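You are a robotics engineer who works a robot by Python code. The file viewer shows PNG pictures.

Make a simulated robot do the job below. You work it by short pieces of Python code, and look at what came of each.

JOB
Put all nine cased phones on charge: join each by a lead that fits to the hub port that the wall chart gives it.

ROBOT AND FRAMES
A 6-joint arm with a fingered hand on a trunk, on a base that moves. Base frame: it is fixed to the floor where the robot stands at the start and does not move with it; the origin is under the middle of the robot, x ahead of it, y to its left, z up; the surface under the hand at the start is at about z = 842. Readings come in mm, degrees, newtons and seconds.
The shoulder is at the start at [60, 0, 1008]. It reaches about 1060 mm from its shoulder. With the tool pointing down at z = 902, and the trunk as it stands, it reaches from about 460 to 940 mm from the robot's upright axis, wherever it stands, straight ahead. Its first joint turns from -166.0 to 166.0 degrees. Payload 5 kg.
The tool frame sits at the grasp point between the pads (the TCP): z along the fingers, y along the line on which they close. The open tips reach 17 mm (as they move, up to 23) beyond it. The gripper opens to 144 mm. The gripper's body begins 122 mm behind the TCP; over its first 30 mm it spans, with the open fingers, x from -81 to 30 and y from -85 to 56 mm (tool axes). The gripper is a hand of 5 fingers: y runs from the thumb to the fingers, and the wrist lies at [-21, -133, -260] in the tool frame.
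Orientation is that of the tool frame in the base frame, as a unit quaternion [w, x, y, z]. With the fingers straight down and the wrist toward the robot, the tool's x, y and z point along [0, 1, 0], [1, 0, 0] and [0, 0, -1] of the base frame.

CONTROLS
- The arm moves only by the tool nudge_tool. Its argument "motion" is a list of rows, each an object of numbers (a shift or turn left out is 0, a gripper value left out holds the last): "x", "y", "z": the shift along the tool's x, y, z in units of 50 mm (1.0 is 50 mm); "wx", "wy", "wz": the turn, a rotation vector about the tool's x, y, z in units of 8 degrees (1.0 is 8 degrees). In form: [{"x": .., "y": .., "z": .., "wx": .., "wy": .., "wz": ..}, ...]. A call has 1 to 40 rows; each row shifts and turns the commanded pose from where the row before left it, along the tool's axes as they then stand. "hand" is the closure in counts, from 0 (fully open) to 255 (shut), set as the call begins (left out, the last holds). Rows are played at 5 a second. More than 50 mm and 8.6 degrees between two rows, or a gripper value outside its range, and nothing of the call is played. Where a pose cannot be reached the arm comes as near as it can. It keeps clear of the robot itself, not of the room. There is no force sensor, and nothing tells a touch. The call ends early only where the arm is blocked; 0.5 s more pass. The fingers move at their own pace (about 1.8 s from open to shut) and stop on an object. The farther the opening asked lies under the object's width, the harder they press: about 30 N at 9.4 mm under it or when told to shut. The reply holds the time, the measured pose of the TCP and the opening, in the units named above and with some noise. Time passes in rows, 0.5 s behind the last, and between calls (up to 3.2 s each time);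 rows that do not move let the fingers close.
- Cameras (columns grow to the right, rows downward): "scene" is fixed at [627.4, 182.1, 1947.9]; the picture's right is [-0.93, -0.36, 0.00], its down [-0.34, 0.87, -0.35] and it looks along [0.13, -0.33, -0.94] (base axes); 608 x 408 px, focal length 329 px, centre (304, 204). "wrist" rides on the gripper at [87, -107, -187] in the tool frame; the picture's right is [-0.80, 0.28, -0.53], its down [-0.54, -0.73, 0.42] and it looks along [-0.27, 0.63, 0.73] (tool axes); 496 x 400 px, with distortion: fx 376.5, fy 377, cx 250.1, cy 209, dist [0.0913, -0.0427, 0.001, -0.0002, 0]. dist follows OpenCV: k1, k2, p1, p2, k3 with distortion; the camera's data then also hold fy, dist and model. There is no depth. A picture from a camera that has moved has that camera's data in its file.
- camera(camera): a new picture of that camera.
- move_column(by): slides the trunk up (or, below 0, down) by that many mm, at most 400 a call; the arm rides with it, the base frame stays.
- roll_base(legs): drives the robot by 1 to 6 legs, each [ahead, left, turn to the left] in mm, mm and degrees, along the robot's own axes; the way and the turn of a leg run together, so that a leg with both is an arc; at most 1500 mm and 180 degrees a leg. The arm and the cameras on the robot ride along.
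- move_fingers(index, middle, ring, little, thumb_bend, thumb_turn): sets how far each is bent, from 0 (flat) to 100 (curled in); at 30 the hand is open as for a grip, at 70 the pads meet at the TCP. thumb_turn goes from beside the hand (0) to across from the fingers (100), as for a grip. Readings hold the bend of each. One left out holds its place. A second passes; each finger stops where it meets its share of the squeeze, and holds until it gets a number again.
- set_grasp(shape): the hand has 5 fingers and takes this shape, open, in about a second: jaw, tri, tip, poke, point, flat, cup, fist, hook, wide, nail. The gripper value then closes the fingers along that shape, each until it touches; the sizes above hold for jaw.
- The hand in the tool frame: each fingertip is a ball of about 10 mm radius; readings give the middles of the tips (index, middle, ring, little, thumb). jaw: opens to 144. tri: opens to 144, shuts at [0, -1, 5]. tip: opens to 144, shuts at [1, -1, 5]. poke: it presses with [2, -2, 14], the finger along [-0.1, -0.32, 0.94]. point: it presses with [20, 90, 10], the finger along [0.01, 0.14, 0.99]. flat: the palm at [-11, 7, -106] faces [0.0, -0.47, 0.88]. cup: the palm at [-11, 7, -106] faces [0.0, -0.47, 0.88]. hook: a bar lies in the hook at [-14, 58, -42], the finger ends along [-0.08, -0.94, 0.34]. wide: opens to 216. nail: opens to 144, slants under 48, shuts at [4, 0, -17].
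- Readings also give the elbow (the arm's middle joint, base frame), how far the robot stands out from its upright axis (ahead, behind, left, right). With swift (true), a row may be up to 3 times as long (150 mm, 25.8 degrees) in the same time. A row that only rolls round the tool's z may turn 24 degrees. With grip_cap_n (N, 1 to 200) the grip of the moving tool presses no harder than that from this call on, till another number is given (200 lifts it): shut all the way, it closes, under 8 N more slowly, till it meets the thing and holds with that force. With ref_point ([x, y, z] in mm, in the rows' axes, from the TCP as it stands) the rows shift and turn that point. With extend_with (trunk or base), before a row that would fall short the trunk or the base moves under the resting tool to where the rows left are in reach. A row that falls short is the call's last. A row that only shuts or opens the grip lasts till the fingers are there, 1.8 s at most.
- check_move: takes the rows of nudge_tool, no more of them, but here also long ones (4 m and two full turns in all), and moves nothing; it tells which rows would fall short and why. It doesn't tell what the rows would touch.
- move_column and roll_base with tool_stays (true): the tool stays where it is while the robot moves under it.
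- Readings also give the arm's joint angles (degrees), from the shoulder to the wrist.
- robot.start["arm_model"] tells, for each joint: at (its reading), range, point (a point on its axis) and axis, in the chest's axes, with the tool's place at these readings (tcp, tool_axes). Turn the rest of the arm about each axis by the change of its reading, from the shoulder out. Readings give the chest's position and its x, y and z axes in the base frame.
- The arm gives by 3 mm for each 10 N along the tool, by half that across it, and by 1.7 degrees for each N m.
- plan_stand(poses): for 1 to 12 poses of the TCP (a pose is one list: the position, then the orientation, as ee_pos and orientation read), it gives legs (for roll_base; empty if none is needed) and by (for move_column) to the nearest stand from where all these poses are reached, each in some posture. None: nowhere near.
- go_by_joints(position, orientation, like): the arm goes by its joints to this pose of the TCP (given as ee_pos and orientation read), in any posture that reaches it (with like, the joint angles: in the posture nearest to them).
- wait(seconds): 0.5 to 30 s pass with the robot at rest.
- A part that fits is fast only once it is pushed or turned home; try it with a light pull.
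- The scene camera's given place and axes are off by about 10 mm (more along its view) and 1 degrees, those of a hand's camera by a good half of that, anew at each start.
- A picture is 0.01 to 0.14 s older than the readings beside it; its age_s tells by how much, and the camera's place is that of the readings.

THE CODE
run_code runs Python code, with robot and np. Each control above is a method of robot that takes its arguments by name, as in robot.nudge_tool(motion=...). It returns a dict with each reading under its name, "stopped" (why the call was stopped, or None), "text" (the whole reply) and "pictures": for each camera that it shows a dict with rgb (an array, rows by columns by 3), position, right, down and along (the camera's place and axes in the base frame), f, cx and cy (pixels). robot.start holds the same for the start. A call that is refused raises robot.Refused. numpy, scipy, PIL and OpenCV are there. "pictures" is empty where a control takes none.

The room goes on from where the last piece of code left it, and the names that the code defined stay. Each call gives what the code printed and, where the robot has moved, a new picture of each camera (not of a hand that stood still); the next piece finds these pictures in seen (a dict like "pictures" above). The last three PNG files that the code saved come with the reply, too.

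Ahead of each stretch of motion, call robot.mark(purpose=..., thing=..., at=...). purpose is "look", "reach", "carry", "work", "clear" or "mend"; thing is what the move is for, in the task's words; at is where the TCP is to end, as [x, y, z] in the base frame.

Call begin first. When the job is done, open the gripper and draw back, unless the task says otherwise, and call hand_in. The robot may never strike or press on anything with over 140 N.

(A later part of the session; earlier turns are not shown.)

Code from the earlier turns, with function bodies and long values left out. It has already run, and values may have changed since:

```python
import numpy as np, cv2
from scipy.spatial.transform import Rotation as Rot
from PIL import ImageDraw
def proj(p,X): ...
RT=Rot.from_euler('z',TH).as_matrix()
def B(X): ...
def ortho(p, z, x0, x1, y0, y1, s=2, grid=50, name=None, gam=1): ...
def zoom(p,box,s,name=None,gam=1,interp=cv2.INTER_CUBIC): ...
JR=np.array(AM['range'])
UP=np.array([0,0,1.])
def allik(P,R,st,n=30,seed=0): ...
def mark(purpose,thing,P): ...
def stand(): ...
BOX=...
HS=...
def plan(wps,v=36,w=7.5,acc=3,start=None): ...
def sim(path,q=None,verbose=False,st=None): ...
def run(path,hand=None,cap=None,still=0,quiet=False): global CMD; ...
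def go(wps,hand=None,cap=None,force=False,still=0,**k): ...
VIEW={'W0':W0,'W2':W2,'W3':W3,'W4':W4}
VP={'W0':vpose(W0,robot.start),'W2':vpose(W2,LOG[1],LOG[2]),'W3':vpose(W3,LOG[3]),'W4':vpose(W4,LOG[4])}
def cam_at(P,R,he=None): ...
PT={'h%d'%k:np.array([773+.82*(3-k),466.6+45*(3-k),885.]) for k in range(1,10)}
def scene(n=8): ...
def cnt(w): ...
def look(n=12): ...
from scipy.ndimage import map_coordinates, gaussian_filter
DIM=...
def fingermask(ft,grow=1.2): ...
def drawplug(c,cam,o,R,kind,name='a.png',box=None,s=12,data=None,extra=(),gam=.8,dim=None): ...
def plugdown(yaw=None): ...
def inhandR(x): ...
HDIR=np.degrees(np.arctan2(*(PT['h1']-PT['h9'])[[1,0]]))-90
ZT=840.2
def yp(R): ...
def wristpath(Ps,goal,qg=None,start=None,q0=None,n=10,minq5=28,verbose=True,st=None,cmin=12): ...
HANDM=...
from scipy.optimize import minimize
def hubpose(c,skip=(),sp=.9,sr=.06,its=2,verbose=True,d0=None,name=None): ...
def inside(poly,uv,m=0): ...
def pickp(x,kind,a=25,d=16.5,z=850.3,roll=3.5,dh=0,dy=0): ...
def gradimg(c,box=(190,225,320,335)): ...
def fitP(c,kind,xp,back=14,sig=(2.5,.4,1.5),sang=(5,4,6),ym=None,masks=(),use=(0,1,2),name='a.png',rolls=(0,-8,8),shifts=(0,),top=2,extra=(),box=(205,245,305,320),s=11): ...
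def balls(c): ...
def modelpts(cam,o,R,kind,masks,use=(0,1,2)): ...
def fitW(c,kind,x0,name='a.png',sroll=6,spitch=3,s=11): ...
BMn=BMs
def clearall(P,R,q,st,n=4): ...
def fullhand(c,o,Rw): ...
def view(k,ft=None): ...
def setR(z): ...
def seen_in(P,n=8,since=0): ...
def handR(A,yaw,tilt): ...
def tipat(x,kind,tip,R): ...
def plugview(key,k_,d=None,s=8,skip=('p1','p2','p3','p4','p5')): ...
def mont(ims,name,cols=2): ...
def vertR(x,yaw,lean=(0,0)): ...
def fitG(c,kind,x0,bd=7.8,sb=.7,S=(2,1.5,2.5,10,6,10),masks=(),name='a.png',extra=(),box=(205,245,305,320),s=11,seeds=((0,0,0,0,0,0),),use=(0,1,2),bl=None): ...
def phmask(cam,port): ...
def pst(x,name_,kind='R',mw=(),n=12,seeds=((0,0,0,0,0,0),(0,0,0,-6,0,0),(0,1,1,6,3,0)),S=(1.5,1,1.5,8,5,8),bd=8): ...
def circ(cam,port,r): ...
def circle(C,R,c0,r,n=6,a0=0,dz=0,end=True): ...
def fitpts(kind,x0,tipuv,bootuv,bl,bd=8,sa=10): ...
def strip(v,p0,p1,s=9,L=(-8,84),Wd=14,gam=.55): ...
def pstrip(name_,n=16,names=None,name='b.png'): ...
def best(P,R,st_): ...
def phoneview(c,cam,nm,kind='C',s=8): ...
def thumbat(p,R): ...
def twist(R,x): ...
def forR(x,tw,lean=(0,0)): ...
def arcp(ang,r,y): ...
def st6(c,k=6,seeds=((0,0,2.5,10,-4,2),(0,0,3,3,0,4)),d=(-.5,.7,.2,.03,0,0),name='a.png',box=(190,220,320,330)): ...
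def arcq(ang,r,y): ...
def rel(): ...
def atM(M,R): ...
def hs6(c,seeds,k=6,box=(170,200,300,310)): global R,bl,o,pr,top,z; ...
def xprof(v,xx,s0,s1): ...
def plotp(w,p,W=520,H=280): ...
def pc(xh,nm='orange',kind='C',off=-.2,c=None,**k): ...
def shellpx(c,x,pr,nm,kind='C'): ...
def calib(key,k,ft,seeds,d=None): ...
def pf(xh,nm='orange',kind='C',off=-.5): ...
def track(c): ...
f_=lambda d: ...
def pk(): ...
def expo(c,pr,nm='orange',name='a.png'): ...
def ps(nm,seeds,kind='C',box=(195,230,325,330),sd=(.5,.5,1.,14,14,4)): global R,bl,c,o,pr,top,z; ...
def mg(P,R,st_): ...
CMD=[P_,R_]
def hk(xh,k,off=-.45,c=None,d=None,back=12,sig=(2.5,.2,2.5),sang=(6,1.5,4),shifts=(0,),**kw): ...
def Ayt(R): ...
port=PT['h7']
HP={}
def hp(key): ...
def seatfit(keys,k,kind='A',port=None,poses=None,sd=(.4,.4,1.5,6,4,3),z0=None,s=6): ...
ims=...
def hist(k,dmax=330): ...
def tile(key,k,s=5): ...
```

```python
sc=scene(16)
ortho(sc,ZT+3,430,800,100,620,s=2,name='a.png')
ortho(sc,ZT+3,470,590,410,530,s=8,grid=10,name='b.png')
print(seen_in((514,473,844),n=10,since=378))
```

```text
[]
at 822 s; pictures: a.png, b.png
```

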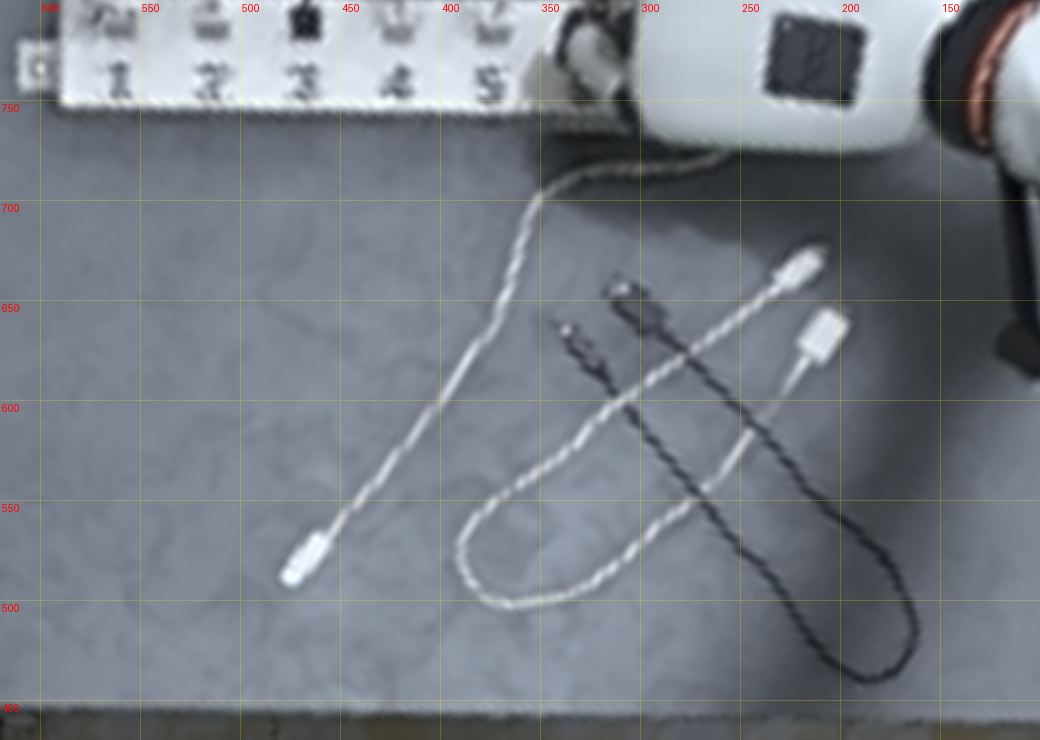

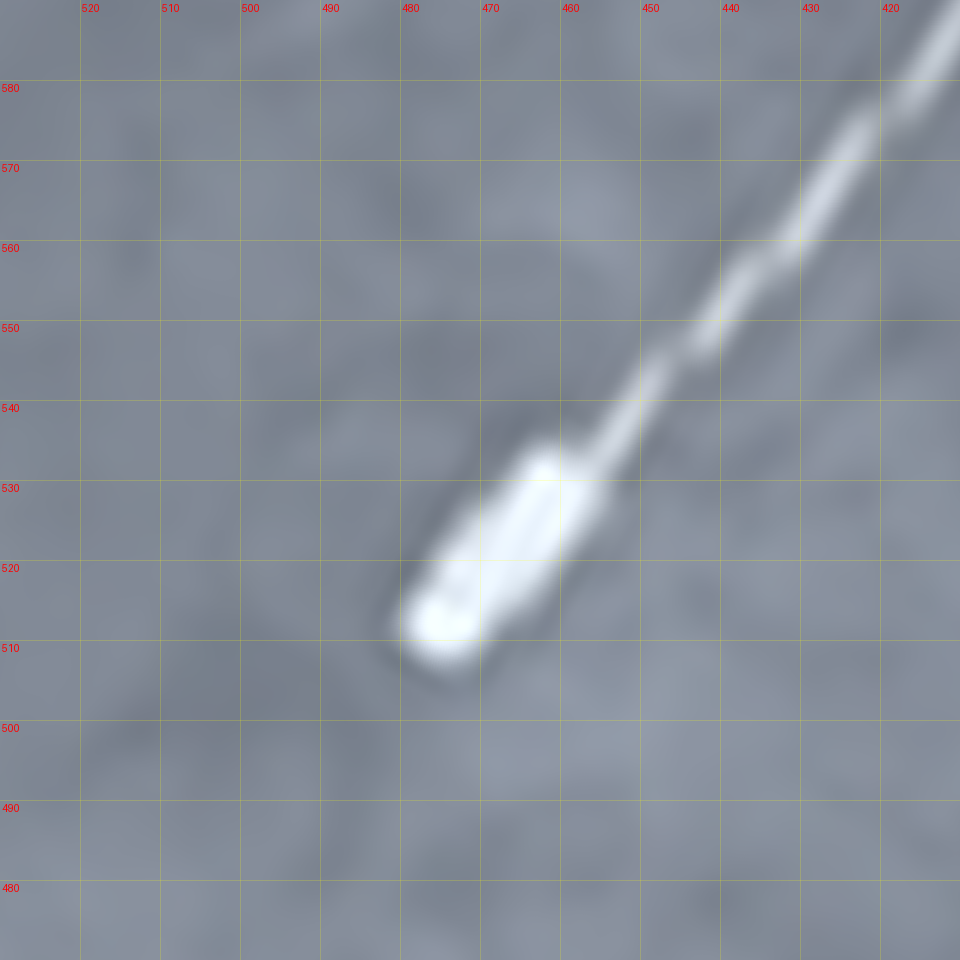

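```python
print(JR, HS); print(BOX)
st=stand()
x8=np.array([514.5,472,141,0,0])
for a in (18,22,26,30,36):
    P,R=pickp(x8,'C',a=a,d=17.5,z=850,roll=6); print(a,P.round(0),mg(P,R,st),[q.round(0).tolist() for q in allik(P,R,st)])
```

```text
[[-164.  164.]
 [ -84.  118.]
 [   0.    0.]
 [   2.  147.]
 [-164.  164.]
 [-164.  164.]
 [-172.  172.]] {'palm': ((-24, -10, -125), 58), 'palm2': ((-21, -65, -185), 50), 'wrist': ((-21, -133, -260), 48), 'cam': ((92, -114, -185), 23), 'curl': ((-58, 15, -68), 14), 'knuckle': ((5, 55, -45), 14), 'thumb': ((0, -55, -90), 24), 'curl2': ((-38, 38, -53), 14)}
{'table': ((449, -2000, 700), (1000, 697, 842)), 'hub': ((736, 165, 800), (792, 587, 872)), 'front': ((834, 195, 800), (856, 560, 998)), 'back': ((896, 145, 800), (916, 612, 1032)), 'wall': ((995, -2000, 0), (1200, 2000, 2500)), 'board': ((778, -450, 800), (1000, 52, 930)), 'board2': ((812, -450, 800), (1000, 52, 1020)), 'board3': ((845, -450, 800), (1000, 52, 1135))}
18 [528. 464. 833.] (24, [51, 34, 0, 123, -90, -56, 72]) [[51.0, 34.0, 0.0, 123.0, 60.0, 56.0, -138.0], [51.0, 34.0, 0.0, 123.0, -90.0, -56.0, 72.0]]
22 [527. 464. 833.] (26, [52, 36, 0, 121, -92, -60, 77]) [[52.0, 36.0, 0.0, 121.0, 56.0, 60.0, -135.0], [52.0, 36.0, 0.0, 121.0, -92.0, -60.0, 77.0]]
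26 [526. 465. 833.] (29, [53, 38, 0, 118, -94, -64, 82]) [[53.0, 38.0, 0.0, 118.0, 52.0, 64.0, -132.0], [53.0, 38.0, 0.0, 118.0, -94.0, -64.0, 82.0]]
30 [525. 466. 834.] (32, [53, 41, 0, 115, -95, -68, 87]) [[53.0, 41.0, 0.0, 115.0, 48.0, 68.0, -130.0], [53.0, 41.0, 0.0, 115.0, -95.0, -68.0, 87.0]]
36 [524. 467. 834.] (37, [54, 45, 0, 110, -95, -74, 94]) [[54.0, 45.0, 0.0, 110.0, -95.0, -74.0, 94.0], [54.0, 45.0, 0.0, 110.0, 43.0, 74.0, -127.0]]
at 822 s; pictures: none, as the robot has not moved
```

```python
P,R=pickp(x8,'C',a=26,d=17.5,z=850,roll=6); Ph=P+UP*28
st0=atM(port+[-30,0,36],handR(56,0,3))
W=wristpath([(690,340,925),(600,410,925),(535,458,895)],(Ph,R),start=st0)
path=plan([st0]+W); ok,q=sim(path); print(ok,len(path))
for p,r in path[::2]: print((p+r@BMn).round(0),yp(r).round(0), (p+r@np.array([92,-114,-185])).round(0))
```

```text
wristpath turn 68 (direct 68) clear 61 (0, 0) [[-4, 60, 6], [-11, 70, 10], [-17, 83, 12], [-25, 98, 12], [-34, 111, 8]]
  sim: rows 14 err 0.0 jump 6 margin 24 q5 64..65 clear 40 ('curl2', 'table') q [ 53.  34.   0. 119. -95. -65.  86.]
True 14
[756. 288. 903.] [-1. 56.  3.] [588. 173. 986.]
[714. 310. 928.] [-5. 61.  6.] [ 545.  201. 1019.]
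[663. 351. 939.] [-11.  70.  10.] [ 501.  247. 1047.]
[611. 393. 940.] [-16.  80.  12.] [ 461.  288. 1064.]
[559. 433. 932.] [-22.  92.  12.] [ 427.  328. 1074.]
[530. 456. 905.] [-30. 105.  10.] [ 422.  352. 1067.]
[527. 460. 883.] [-37. 114.   7.] [ 436.  360. 1057.]
at 822 s; pictures: none, as the robot has not moved
```

```python
mark('clear','hub plug in port 7',st0[0]); run([tuple(CMD)],hand=cnt(15),cap=13)
mark('reach','phone plug of the green phone\'s lead',Ph); run(path[:4]); run(path[4:],hand=cnt(20))
c=look(12)
x,(o,Rw)=fitW(c,'C',[514.5,472,141,0,0])
```

```text
TCP [778.6 289.9 888. ] t=823.6 stopped=None gripper_width=14.9 bend=[73.0, 93.0, 95.0, 97.0, 51.0, 100.0] joint angles=[60.6, 45.2, 0.0, 89.0, -95.7, -64.2, 29.3]
   meas-cmd [-1.7  0.2 -1.7] [-0.22 -0.05  0.14]
TCP [698.4 332.6 922.2] t=824.9 stopped=None gripper_width=15.3 bend=[73.0, 93.0, 95.0, 96.0, 51.0, 100.0] joint angles=[59.7, 32.8, 0.0, 104.8, -94.8, -63.6, 39.0]
   meas-cmd [-1.3  0.2 -1.6] [-0.27 -0.02 -0.03]
TCP [526.3 465.5 858.3] t=827.3 stopped=None gripper_width=18.2 bend=[72.0, 93.0, 95.0, 96.0, 50.0, 100.0] joint angles=[52.7, 34.4, 0.0, 118.7, -95.5, -64.9, 86.3]
   meas-cmd [ 0.2  0.3 -3. ] [-0.16  0.31 -0.15]
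W391 pose-cmd [ 0.5 -0.  -3.1] [-0.16  0.32 -0.13] fk-cmd [ 0.6 -1.1 -1.6]
   bench fit 31.3 [513.3 473.  142.   -1.3  -1. ]
at 827 s; pictures: scene, wrist, a.png
```

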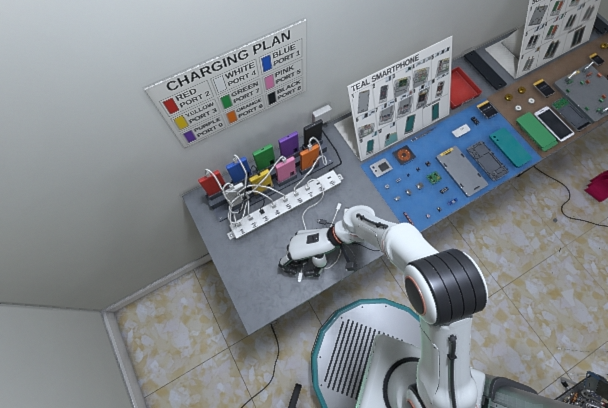

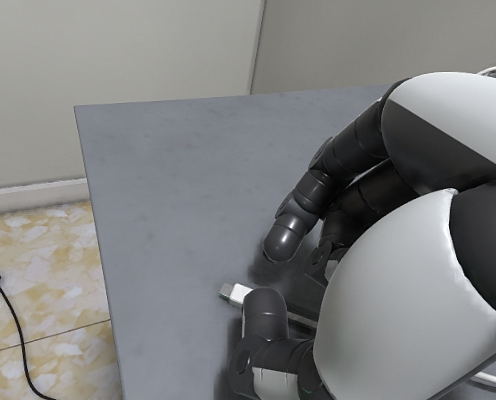

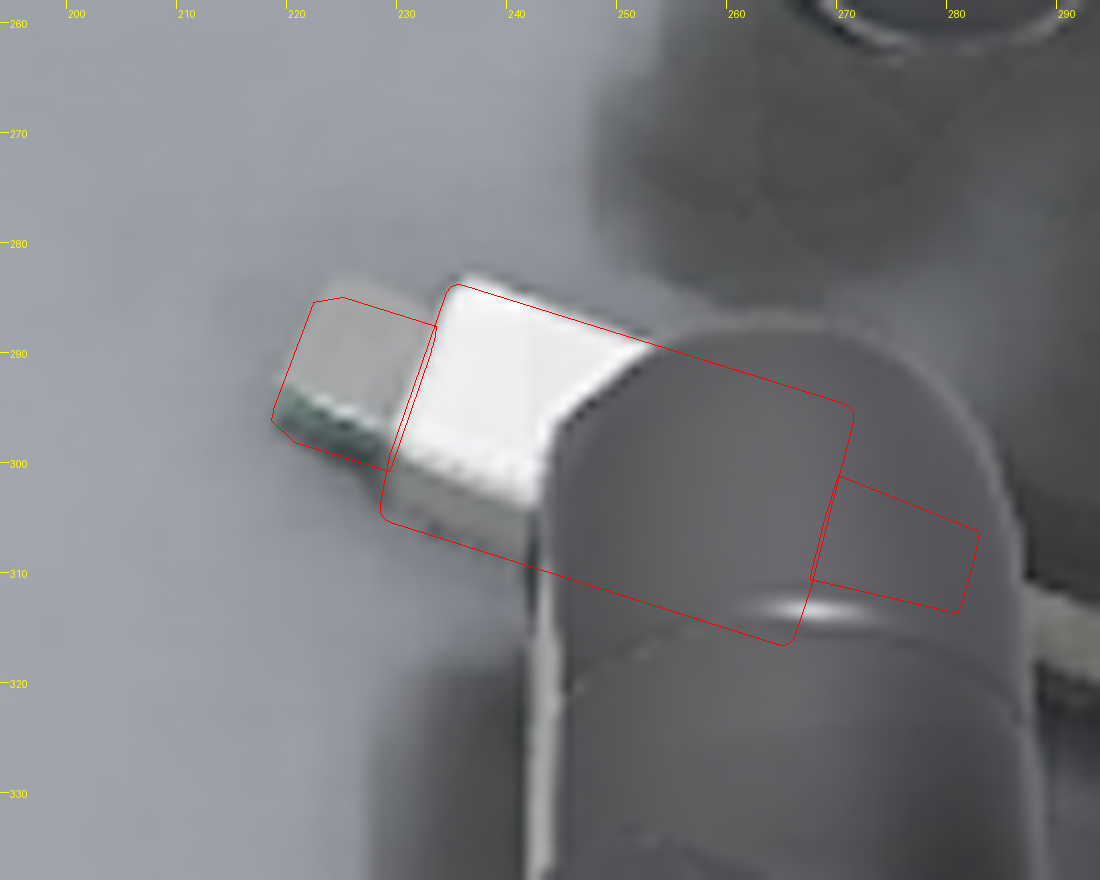

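```python
sc=scene(24)
def mk_(im,cam,box,s,pts,col='red'):
    d=ImageDraw.Draw(im)
    for n,p in pts.items():
        u=(proj(cam,B(np.array(p,float)))-box[:2])*s; d.ellipse([u[0]-3,u[1]-3,u[0]+3,u[1]+3],outline=col); d.text((u[0]+4,u[1]),n,fill=col)
    return im
box=np.array((190,125,350,245)); im=zoom(sc,box,7); mk_(im,sc,box,7,{k:PT[k] for k in ('green','purple','black','pink','yellow','orange','h7','h8','h9')}).save('a.png')
print(seen_in(PT['green']+[-40,0,20],n=30,since=290))
```

```text
[(211, 'W297', [182, 379]), (330, 'W298', [184, 304])]
at 827 s; pictures: a.png
```

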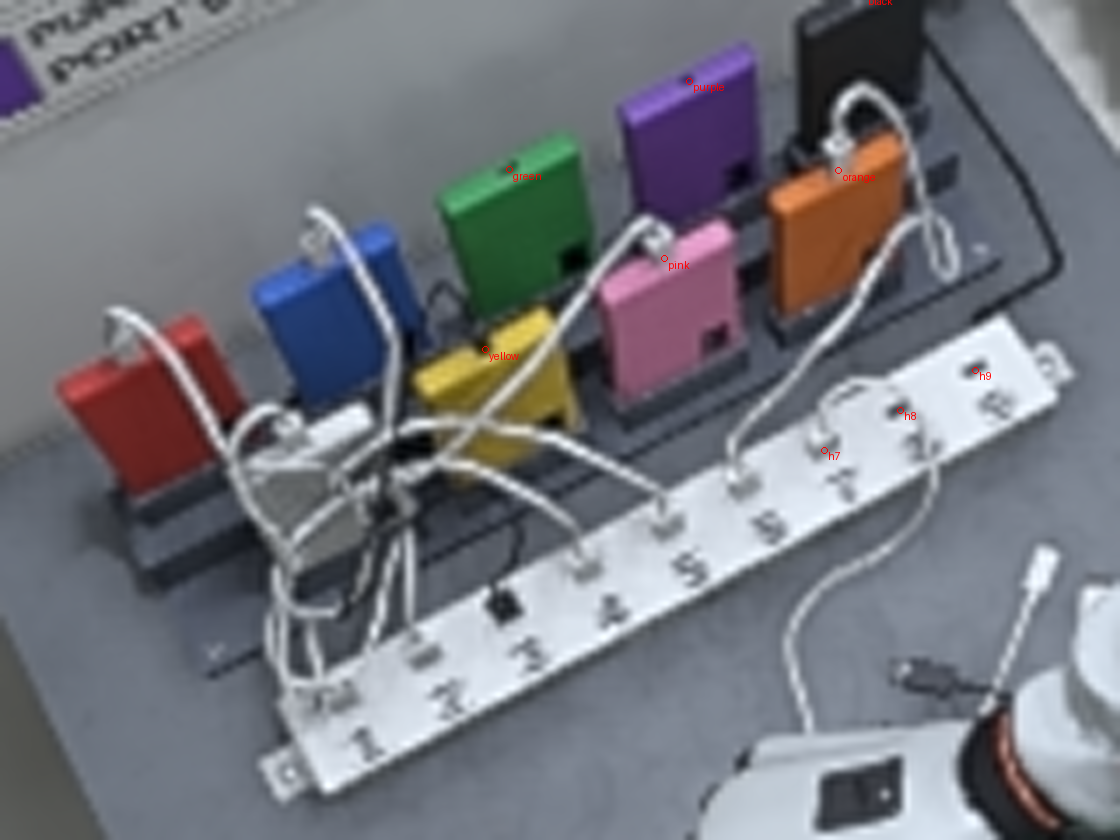

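```python
x8=np.array([513.4,472.9,142.6,0,0])
P,R=pickp(x8,'C',a=29,d=17.5,z=851.3,roll=6)
mark('reach','phone plug of the green phone\'s lead',P)
go([(P+UP*8,R),(P,R)],v=9,w=3,still=1)
c=look(12)
x,(o,Rw)=fitW(c,'C',x8)
bl=balls(c)@c['pr'][1].T+c['pr'][0]; print('balls in plug frame',[(Rw.T@(b-o)).round(1).tolist() for b in bl],bl[:,2].round(1))
```

```text
sim: rows 5 err 0.0 jump 2 margin 29 q5 66..68 clear 11 ('curl2', 'table') q [ 53.  40.   0. 115. -96. -68.  87.]
TCP [524.2 464.4 835.8] t=828.8 stopped=None gripper_width=19.6 bend=[72.0, 93.0, 95.0, 96.0, 50.0, 100.0] joint angles=[53.0, 40.1, 0.0, 114.7, -96.0, -67.7, 87.1]
   meas-cmd [-0.3 -2.4  0.9] [-0.05  0.09 -0.02]
W392 pose-cmd [-0.5 -2.4  0.7] [-0.07  0.13 -0.03] fk-cmd [ 1.5 -2.6  1.3]
   bench fit 66.6 [512.3 473.  138.3  -0.    0.7]
balls in plug frame [[-17.1, 19.4, -9.6], [-20.2, -20.4, -9.8]] [853.1 853.2]
at 829 s; pictures: scene, wrist, a.png
```

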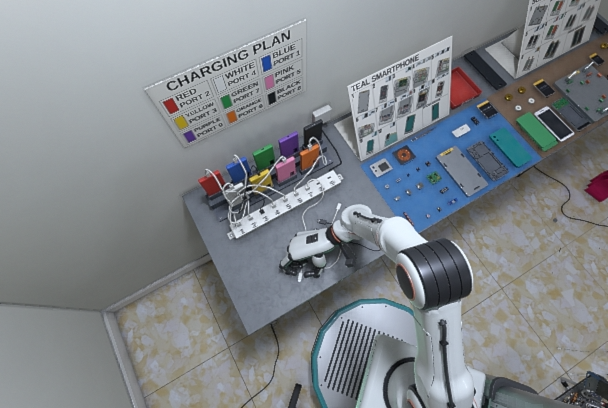

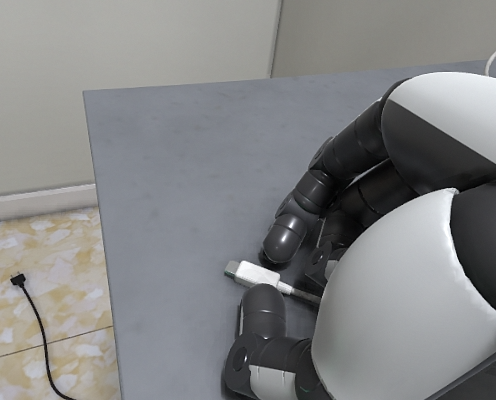

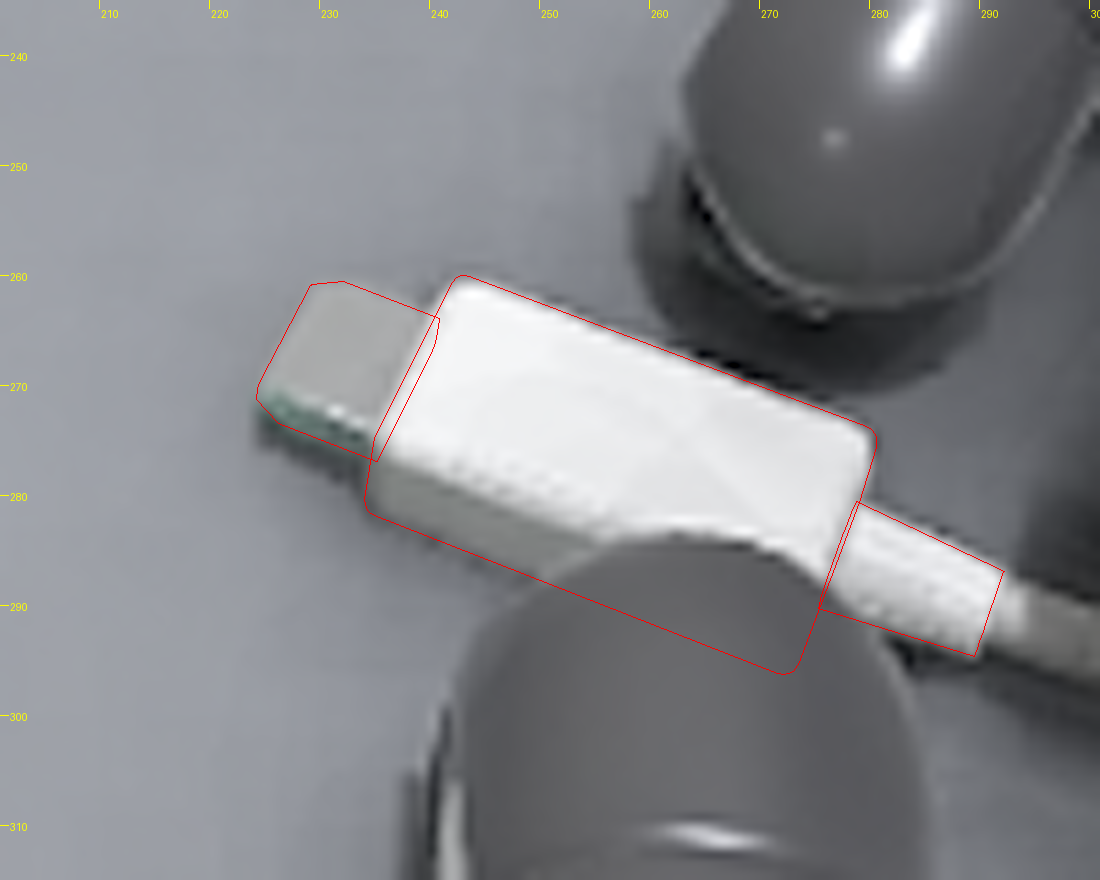

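```python
P2,R2=pickp([512.3,473,139],'C',a=29,d=17.3,z=849.0,roll=6); P2=P2+[.3,1.5,0]
print(P2-CMD[0])
run([(P2,R2)],still=1)
mark('carry','phone plug of the green phone\'s lead',PT['green']+UP*30)
run([(P2,R2)],hand=255,cap=13,still=3)
c=look(12)
x,(o,Rw)=fitW(c,'C',[512.3,473,139,0,0])
bl=balls(c)@c['pr'][1].T+c['pr'][0]; print('balls in plug frame',[(Rw.T@(b-o)).round(1).tolist() for b in bl],bl[:,2].round(1))
xh=fullhand(c,o,Rw); print(xh.round(1))
```

```text
[-1.35  1.05 -2.3 ]
TCP [524.  464.7 836. ] t=829.4 stopped=None gripper_width=20.2 bend=[72.0, 93.0, 95.0, 96.0, 50.0, 100.0] joint angles=[53.4, 39.0, 0.0, 117.1, -93.6, -65.6, 85.6]
   meas-cmd [ 0.9 -3.3  3.4] [-0.3   0.06  0.14]
TCP [524.2 465.6 835.5] t=831.1 stopped=None gripper_width=7.1 bend=[74.0, 99.0, 100.0, 100.0, 52.0, 100.0] joint angles=[53.4, 39.1, 0.0, 117.0, -93.6, -65.5, 85.5]
   meas-cmd [ 1.1 -2.3  2.9] [-0.29  0.09  0.07]
W393 pose-cmd [ 0.8 -2.8  2.8] [-0.27  0.12  0.14] fk-cmd [ 2.6 -3.5  2.8]
   bench fit 47.2 [511.8 473.5 138.7   4.7   1.1]
balls in plug frame [[-17.6, 11.0, -10.5], [-19.4, -16.2, -8.2]] [853.5 853.4]
[17.2 -0.7 -0.8 27.8  0.6 10.4]
at 831 s; pictures: scene, wrist, a.png
```

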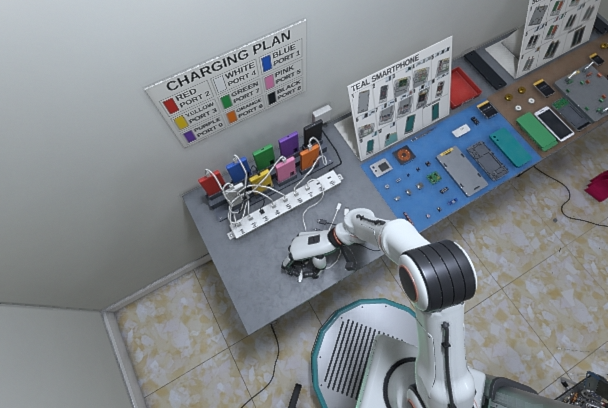

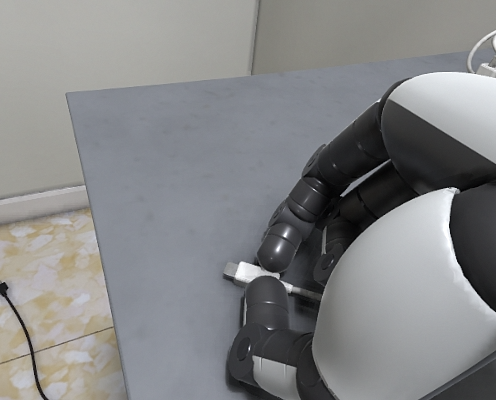

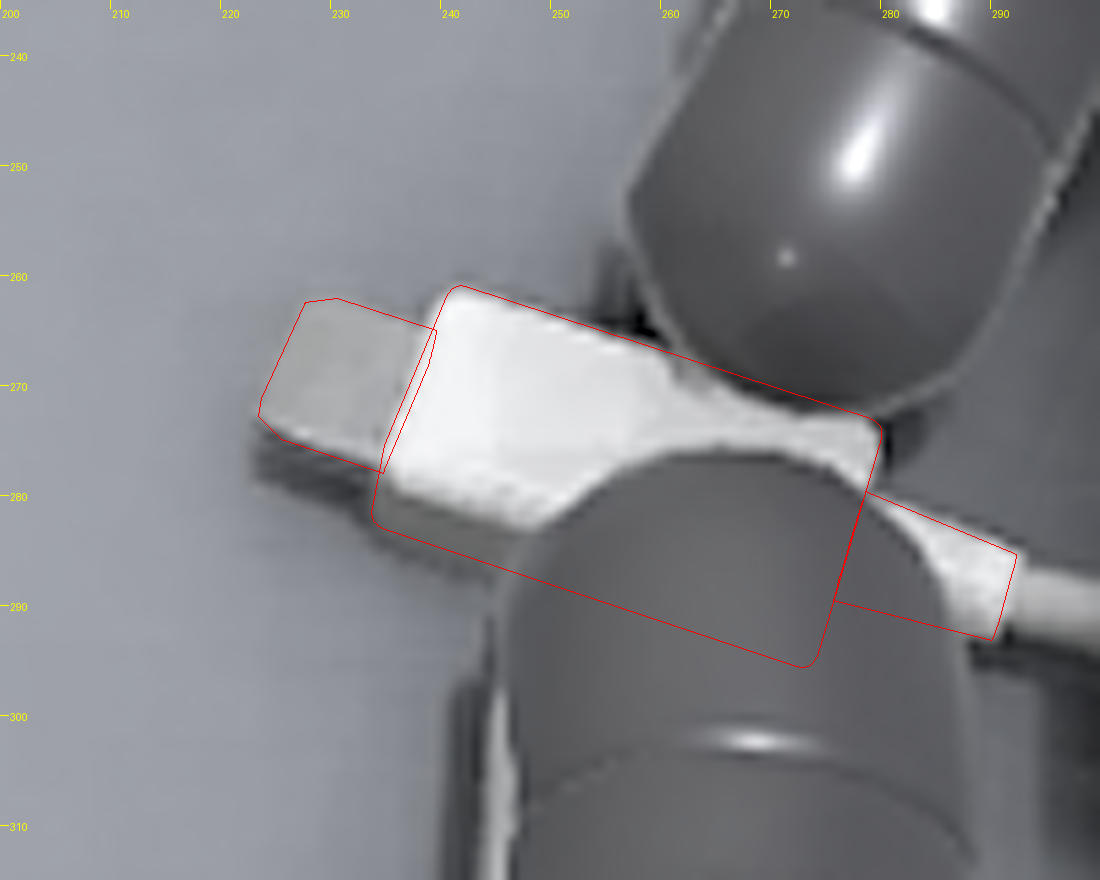

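```python
run([(P2+UP*z_+[.5,-1.5,0],R2) for z_ in (5,12,20,28)])
c=look(16); bl=balls(c); print(bl.round(1))
xh=fitP(c,'C',xh,ym=bl[:,1].mean()-.4,rolls=(0,-8,8,16))
```

```text
TCP [522.8 464.7 860.6] t=832.3 stopped=None gripper_width=5.2 bend=[74.0, 100.0, 100.0, 100.0, 53.0, 100.0] joint angles=[53.6, 35.3, 0.0, 118.4, -94.7, -66.8, 88.6]
   meas-cmd [-0.8 -1.8  0. ] [-0.16  0.05  0.2 ]
W394 pose-cmd [-1.2 -2.2  0.8] [-0.11  0.05  0.16] fk-cmd [-0.3 -2.5  0.3]
[[  4.7  11.4 -15.1]
 [  3.7 -15.  -18.2]]
   fit 46.2 [16.3 -2.6 -0.8 28.  -2.1 11. ] tip [22.4 -2.9  2.5]
   fit 45.9 [16.3 -2.6 -0.8 27.9 -2.1 11.1] tip [22.4 -2.9  2.5]
at 832 s; pictures: scene, wrist, a.png
```

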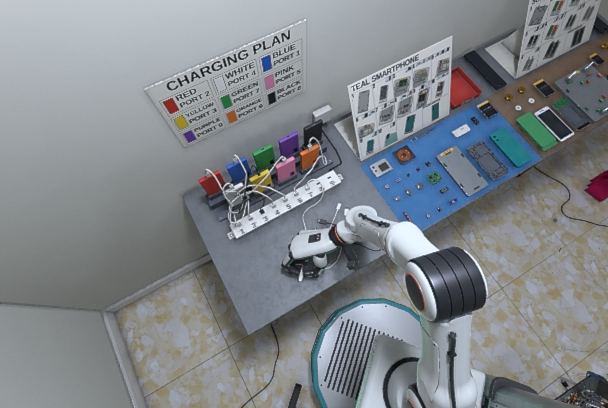

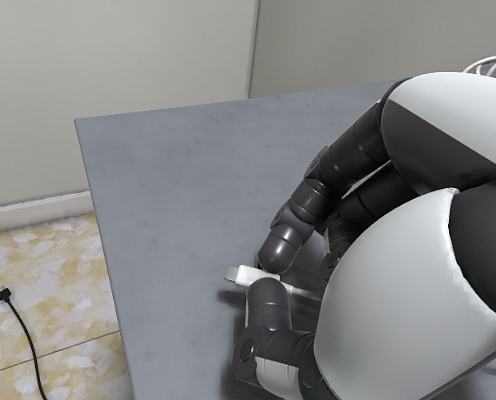

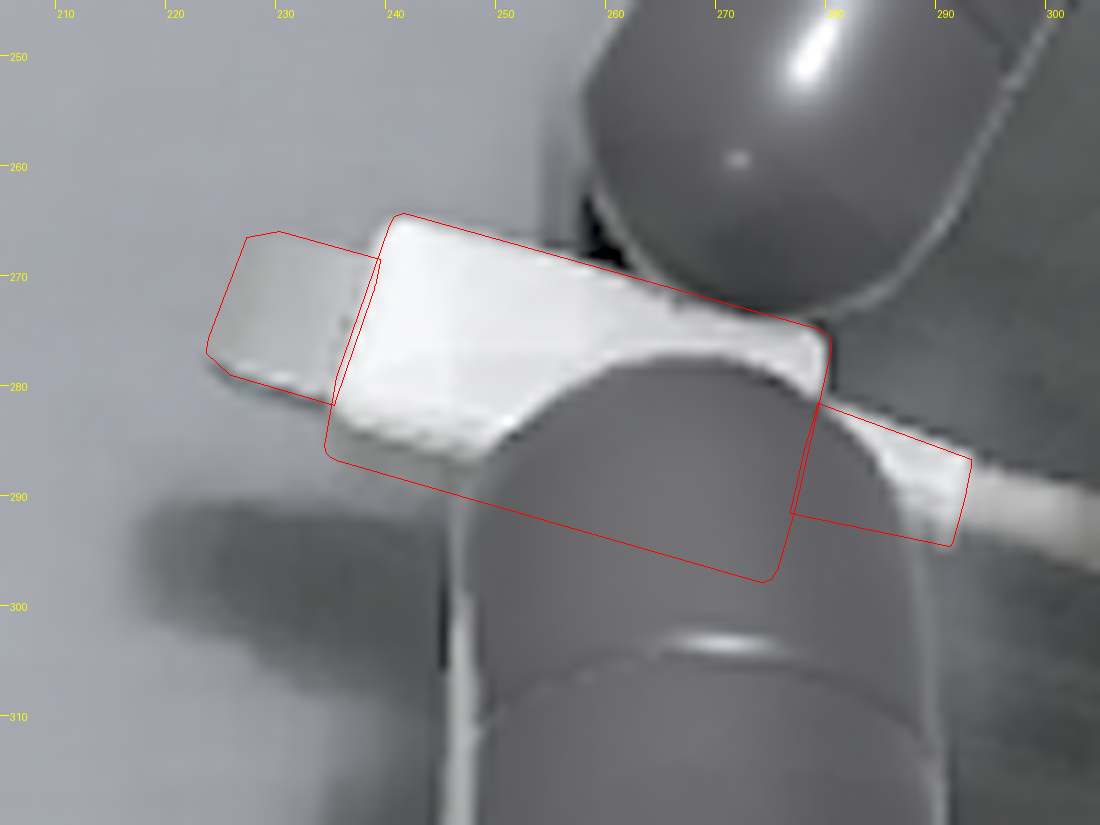

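```python
xg=xh.copy(); xg[3]-=3
Rg=forR(xg,-3); Pg=tipat(xg,'C',PT['green']+UP*20,Rg); print(Pg.round(0),mg(Pg,Rg,st))
W=wristpath([(560,465,930),(650,445,1030),(770,405,1090),(870,380,1092)],(Pg,Rg))
path=plan(W,v=32); ok,q=sim(path); print(ok,len(path))
for p,r in path[::2]: print((p+r@BMn).round(0),yp(r).round(0), (p+r@np.array([92,-114,-185])).round(0),(r@inhandR(xh)[:,0]).round(2))
print(clearall(Pg-UP*26,Rg,q,st))
```

```text
hand A 25.0 yaw 8.0 tilt 2.1
[ 913.  379. 1070.] (66, [53, 42, 0, 81, -73, -66, 8])
  wristpath turn 101 (direct 100) clear 74 (0, 0) [[-36, 111, 11], [-23, 87, 18], [-10, 60, 18], [-1, 42, 13], [5, 29, 6]]
  sim: rows 19 err 0.0 jump 8 margin 25 q5 66..67 clear 46 ('curl2', 'table') q [ 53.  42.   0.  81. -73. -66.   8.]
True 19
[527. 461. 884.] [-40. 117.   7.] [ 438.  358. 1058.] [-0.79  0.62 -0.02]
[543. 461. 923.] [-34. 107.  13.] [ 428.  356. 1080.] [-0.81  0.56 -0.2 ]
[573. 458. 972.] [-27.  94.  17.] [ 432.  352. 1105.] [-0.77  0.49 -0.4 ]
[ 611.  449. 1017.] [-21.  81.  19.] [ 451.  342. 1125.] [-0.7   0.43 -0.57]
[ 655.  436. 1055.] [-15.  69.  19.] [ 482.  328. 1139.] [-0.6   0.37 -0.71]
[ 704.  419. 1084.] [-10.  58.  18.] [ 523.  310. 1145.] [-0.48  0.31 -0.82]
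[ 759.  401. 1100.] [-5. 49. 16.] [ 573.  289. 1139.] [-0.36  0.25 -0.9 ]
[ 818.  384. 1100.] [-1. 41. 13.] [ 632.  267. 1119.] [-0.23  0.18 -0.96]
[ 877.  376. 1092.] [ 5. 30.  6.] [ 696.  248. 1089.] [-0.05  0.07 -1.  ]
[ 897.  375. 1074.] [ 7. 25.  2.] [ 722.  241. 1060.] [ 0.05  0.01 -1.  ]
[(29, ('knuckle', 'back'), [864.0, 428.0, 1060.0]), (49, ('knuckle', 'front'), [864.0, 428.0, 1060.0]), (50, ('thumb', 'back'), [839.0, 313.0, 1080.0]), (58, ('thumb', 'front'), [839.0, 313.0, 1080.0])]
at 832 s; pictures: none, as the robot has not moved
```

```python
mark('carry','phone plug of the green phone\'s lead',Pg)
run(path,still=1)
c,xh2,pr,e=pc(xg,'green','C',rolls=(0,-8,8),sang=(6,2,4))
```

```text
TCP [ 914.1  378.9 1068.5] t=837.4 stopped=None gripper_width=4.4 bend=[74.0, 100.0, 100.0, 100.0, 53.0, 100.0] joint angles=[52.9, 41.8, 0.0, 81.1, -73.2, -66.0, 7.7]
   meas-cmd [ 0.8  0.1 -1.3] [-0.05  0.33 -0.13]
W395 pose-cmd [ 0.3 -0.3 -0.4] [-0.03  0.32 -0.12] fk-cmd [-0.   0.4  1.4]
  rack pose [ 0.19  0.74  0.2   0.16 -0.01 -0.  ] +- [0.1  0.06 0.06] [('red', 63, 0.27), ('blue', 84, 0.22), ('green', 118, 0.1), ('purple', 57, 0.04), ('white', 47, 0.43), ('yellow', 72, 0.16), ('pink', 81, 0.19)]
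   fit 48.0 [15.5 -2.4  0.6 25.4 -3.2 10.7] tip [21.8 -2.8  3.6]
tip-port [ 2.    0.8  19.91] lean [ 0.3 -0.9] twist -2.8 pose-cmd [ 0.5  0.4 -0.2]
   ym -2.0 boxdist [9.6, 12.1]
at 837 s; pictures: scene, wrist, b.png
```

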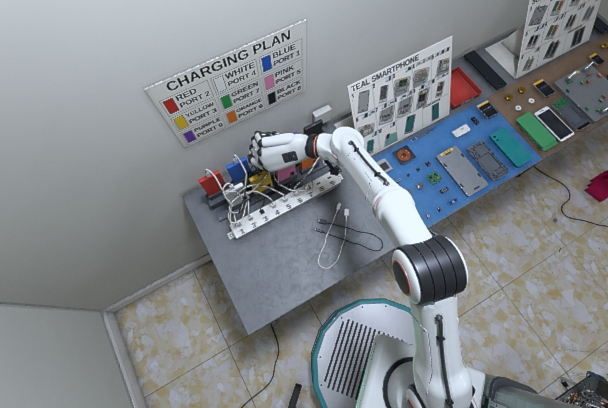

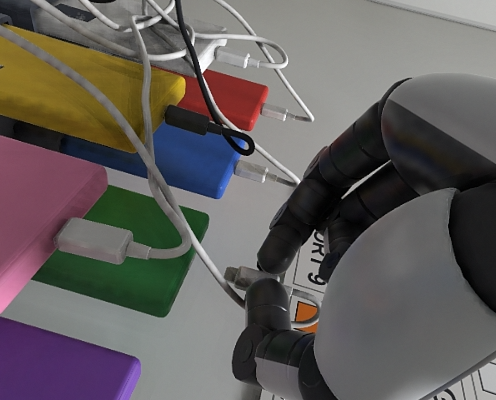

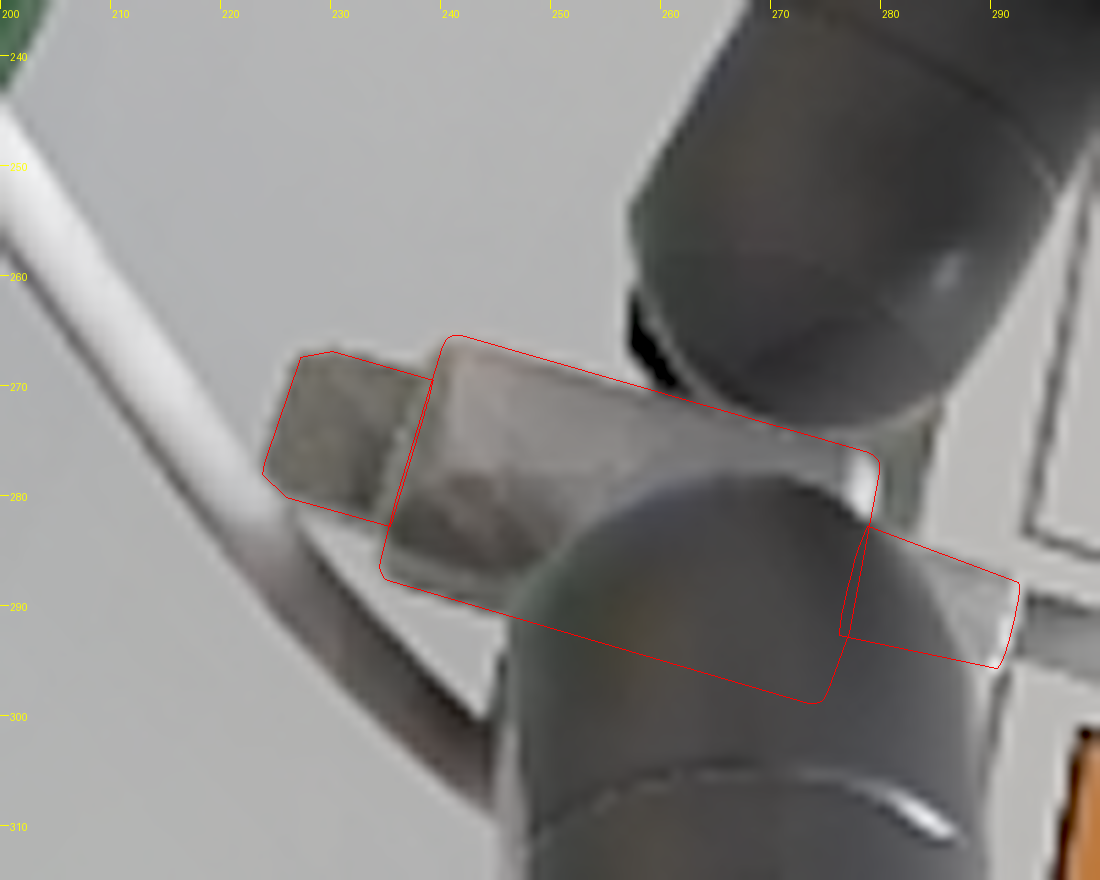

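```python
port=PT['green']; xh=xh2
Pn=CMD[0]+np.array([-.6,0,3.5])-e if np.size(e)==3 else None
print(e)
```

```text
[ 2.    0.8  19.91]
at 837 s; pictures: none, as the robot has not moved
```

```python
Pn=CMD[0]+np.array([-.6,0,3.5])-e
Rn=CMD[1]
go([(Pn,Rn)],v=7,still=1)
c,xh,pr,e=pc(xh,'green','C')
mont([plotp(*xprof(c,xh,1.5,5)),plotp(*xprof(c,xh,-7,-1.5))],'a.png')
```

```text
sim: rows 5 err 0.0 jump 1 margin 65 q5 66..66 clear 37 ('knuckle', 'back') q [ 53.  43.   0.  82. -72. -66.   5.]
TCP [ 910.8  379.2 1052.8] t=838.7 stopped=None gripper_width=4.4 bend=[74.0, 100.0, 100.0, 100.0, 53.0, 100.0] joint angles=[53.1, 42.9, 0.0, 82.0, -72.0, -66.1, 5.4]
   meas-cmd [ 0.1  1.2 -0.6] [-0.05  0.33 -0.13]
W396 pose-cmd [ 0.4  0.3 -0.9] [ 0.01  0.33 -0.21] fk-cmd [-0.2 -0.6 -0.3]
  rack pose [-0.14 -0.17 -0.03  0.12 -0.02  0.08] +- [0.11 0.06 0.06] [('red', 56, 0.29), ('blue', 79, 0.27), ('green', 92, 0.09), ('purple', 48, 0.08), ('white', 53, 0.87), ('yellow', 74, 0.14), ('pink', 105, 0.21)]
   fit 42.4 [15.2 -2.4  0.7 25.2 -3.4 10.1] tip [21.5 -2.8  3.7]
tip-port [-0.63 -0.27  3.03] lean [ 0.1 -1.1] twist -2.3 pose-cmd [ 0.3  0.2 -0.9]
   ym -2.0 boxdist [9.7, 12.2]
at 839 s; pictures: scene, wrist, b.png, a.png
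```

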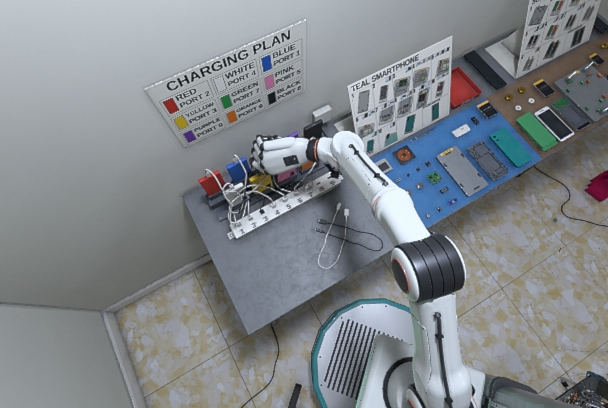

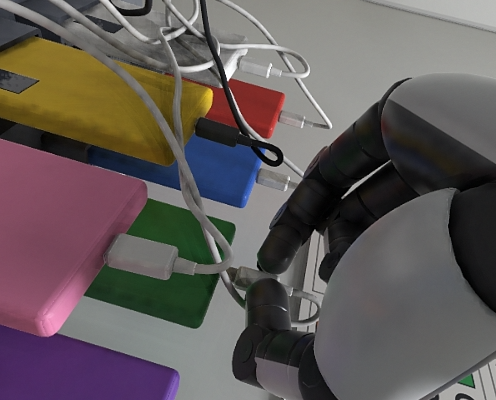

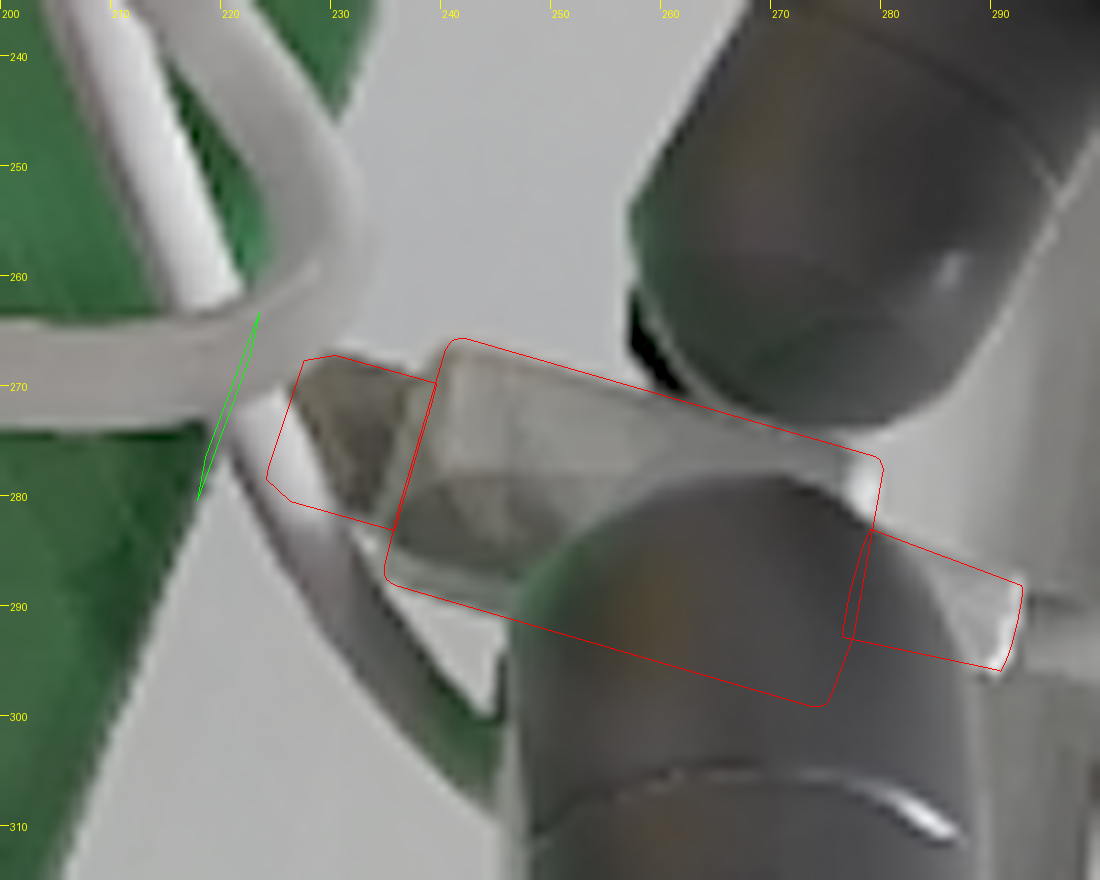

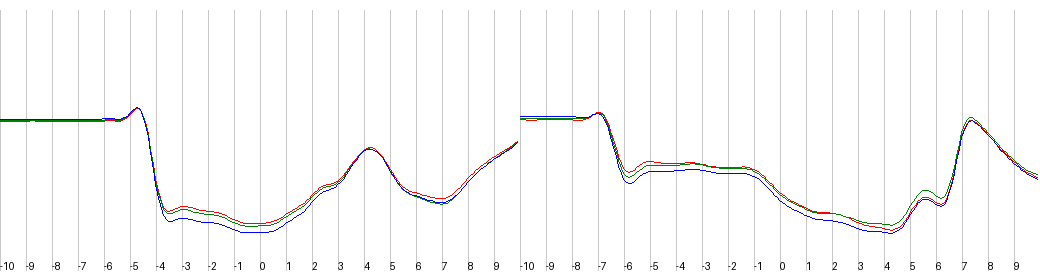

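```python
mark('work','phone plug into the green phone',CMD[0]-UP*9)
P0=CMD[0]+[.35,.3,0]
run([(P0-UP*z_,Rn) for z_ in (1.5,3,4.2,5.2)],still=1)
c,xh,pr,e=pc(xh,'green','C')
_=expo(c,pr,'green')
```

```text
TCP [ 909.9  379.9 1048. ] t=840.2 stopped=None gripper_width=3.7 bend=[74.0, 100.0, 100.0, 100.0, 53.0, 100.0] joint angles=[53.0, 43.1, 0.0, 82.1, -71.7, -66.0, 4.9]
   meas-cmd [-1.1  1.6 -0.2] [-0.05  0.33 -0.13]
W397 pose-cmd [-0.6  0.4 -0.1] [ 0.04  0.28 -0.16] fk-cmd [-0.3  0.1  2.4]
  rack pose [ 0.57  0.57  0.84  0.09 -0.    0.03] +- [0.11 0.06 0.06] [('red', 56, 0.2), ('blue', 78, 0.28), ('green', 89, 0.1), ('purple', 46, 0.11), ('white', 53, 0.65), ('yellow', 73, 0.18), ('pink', 111, 0.2)]
   fit 37.3 [14.1 -2.7  1.6 26.7 -3.3 10.3] tip [20.3 -3.1  4.7]
tip-port [0.84 0.73 0.07] lean [ 1.6 -0.9] twist -2.6 pose-cmd [-0.   1.   0.7]
   ym -2.3 boxdist [10.2, 11.7]
at 840 s; pictures: scene, wrist, b.png, a.png
```

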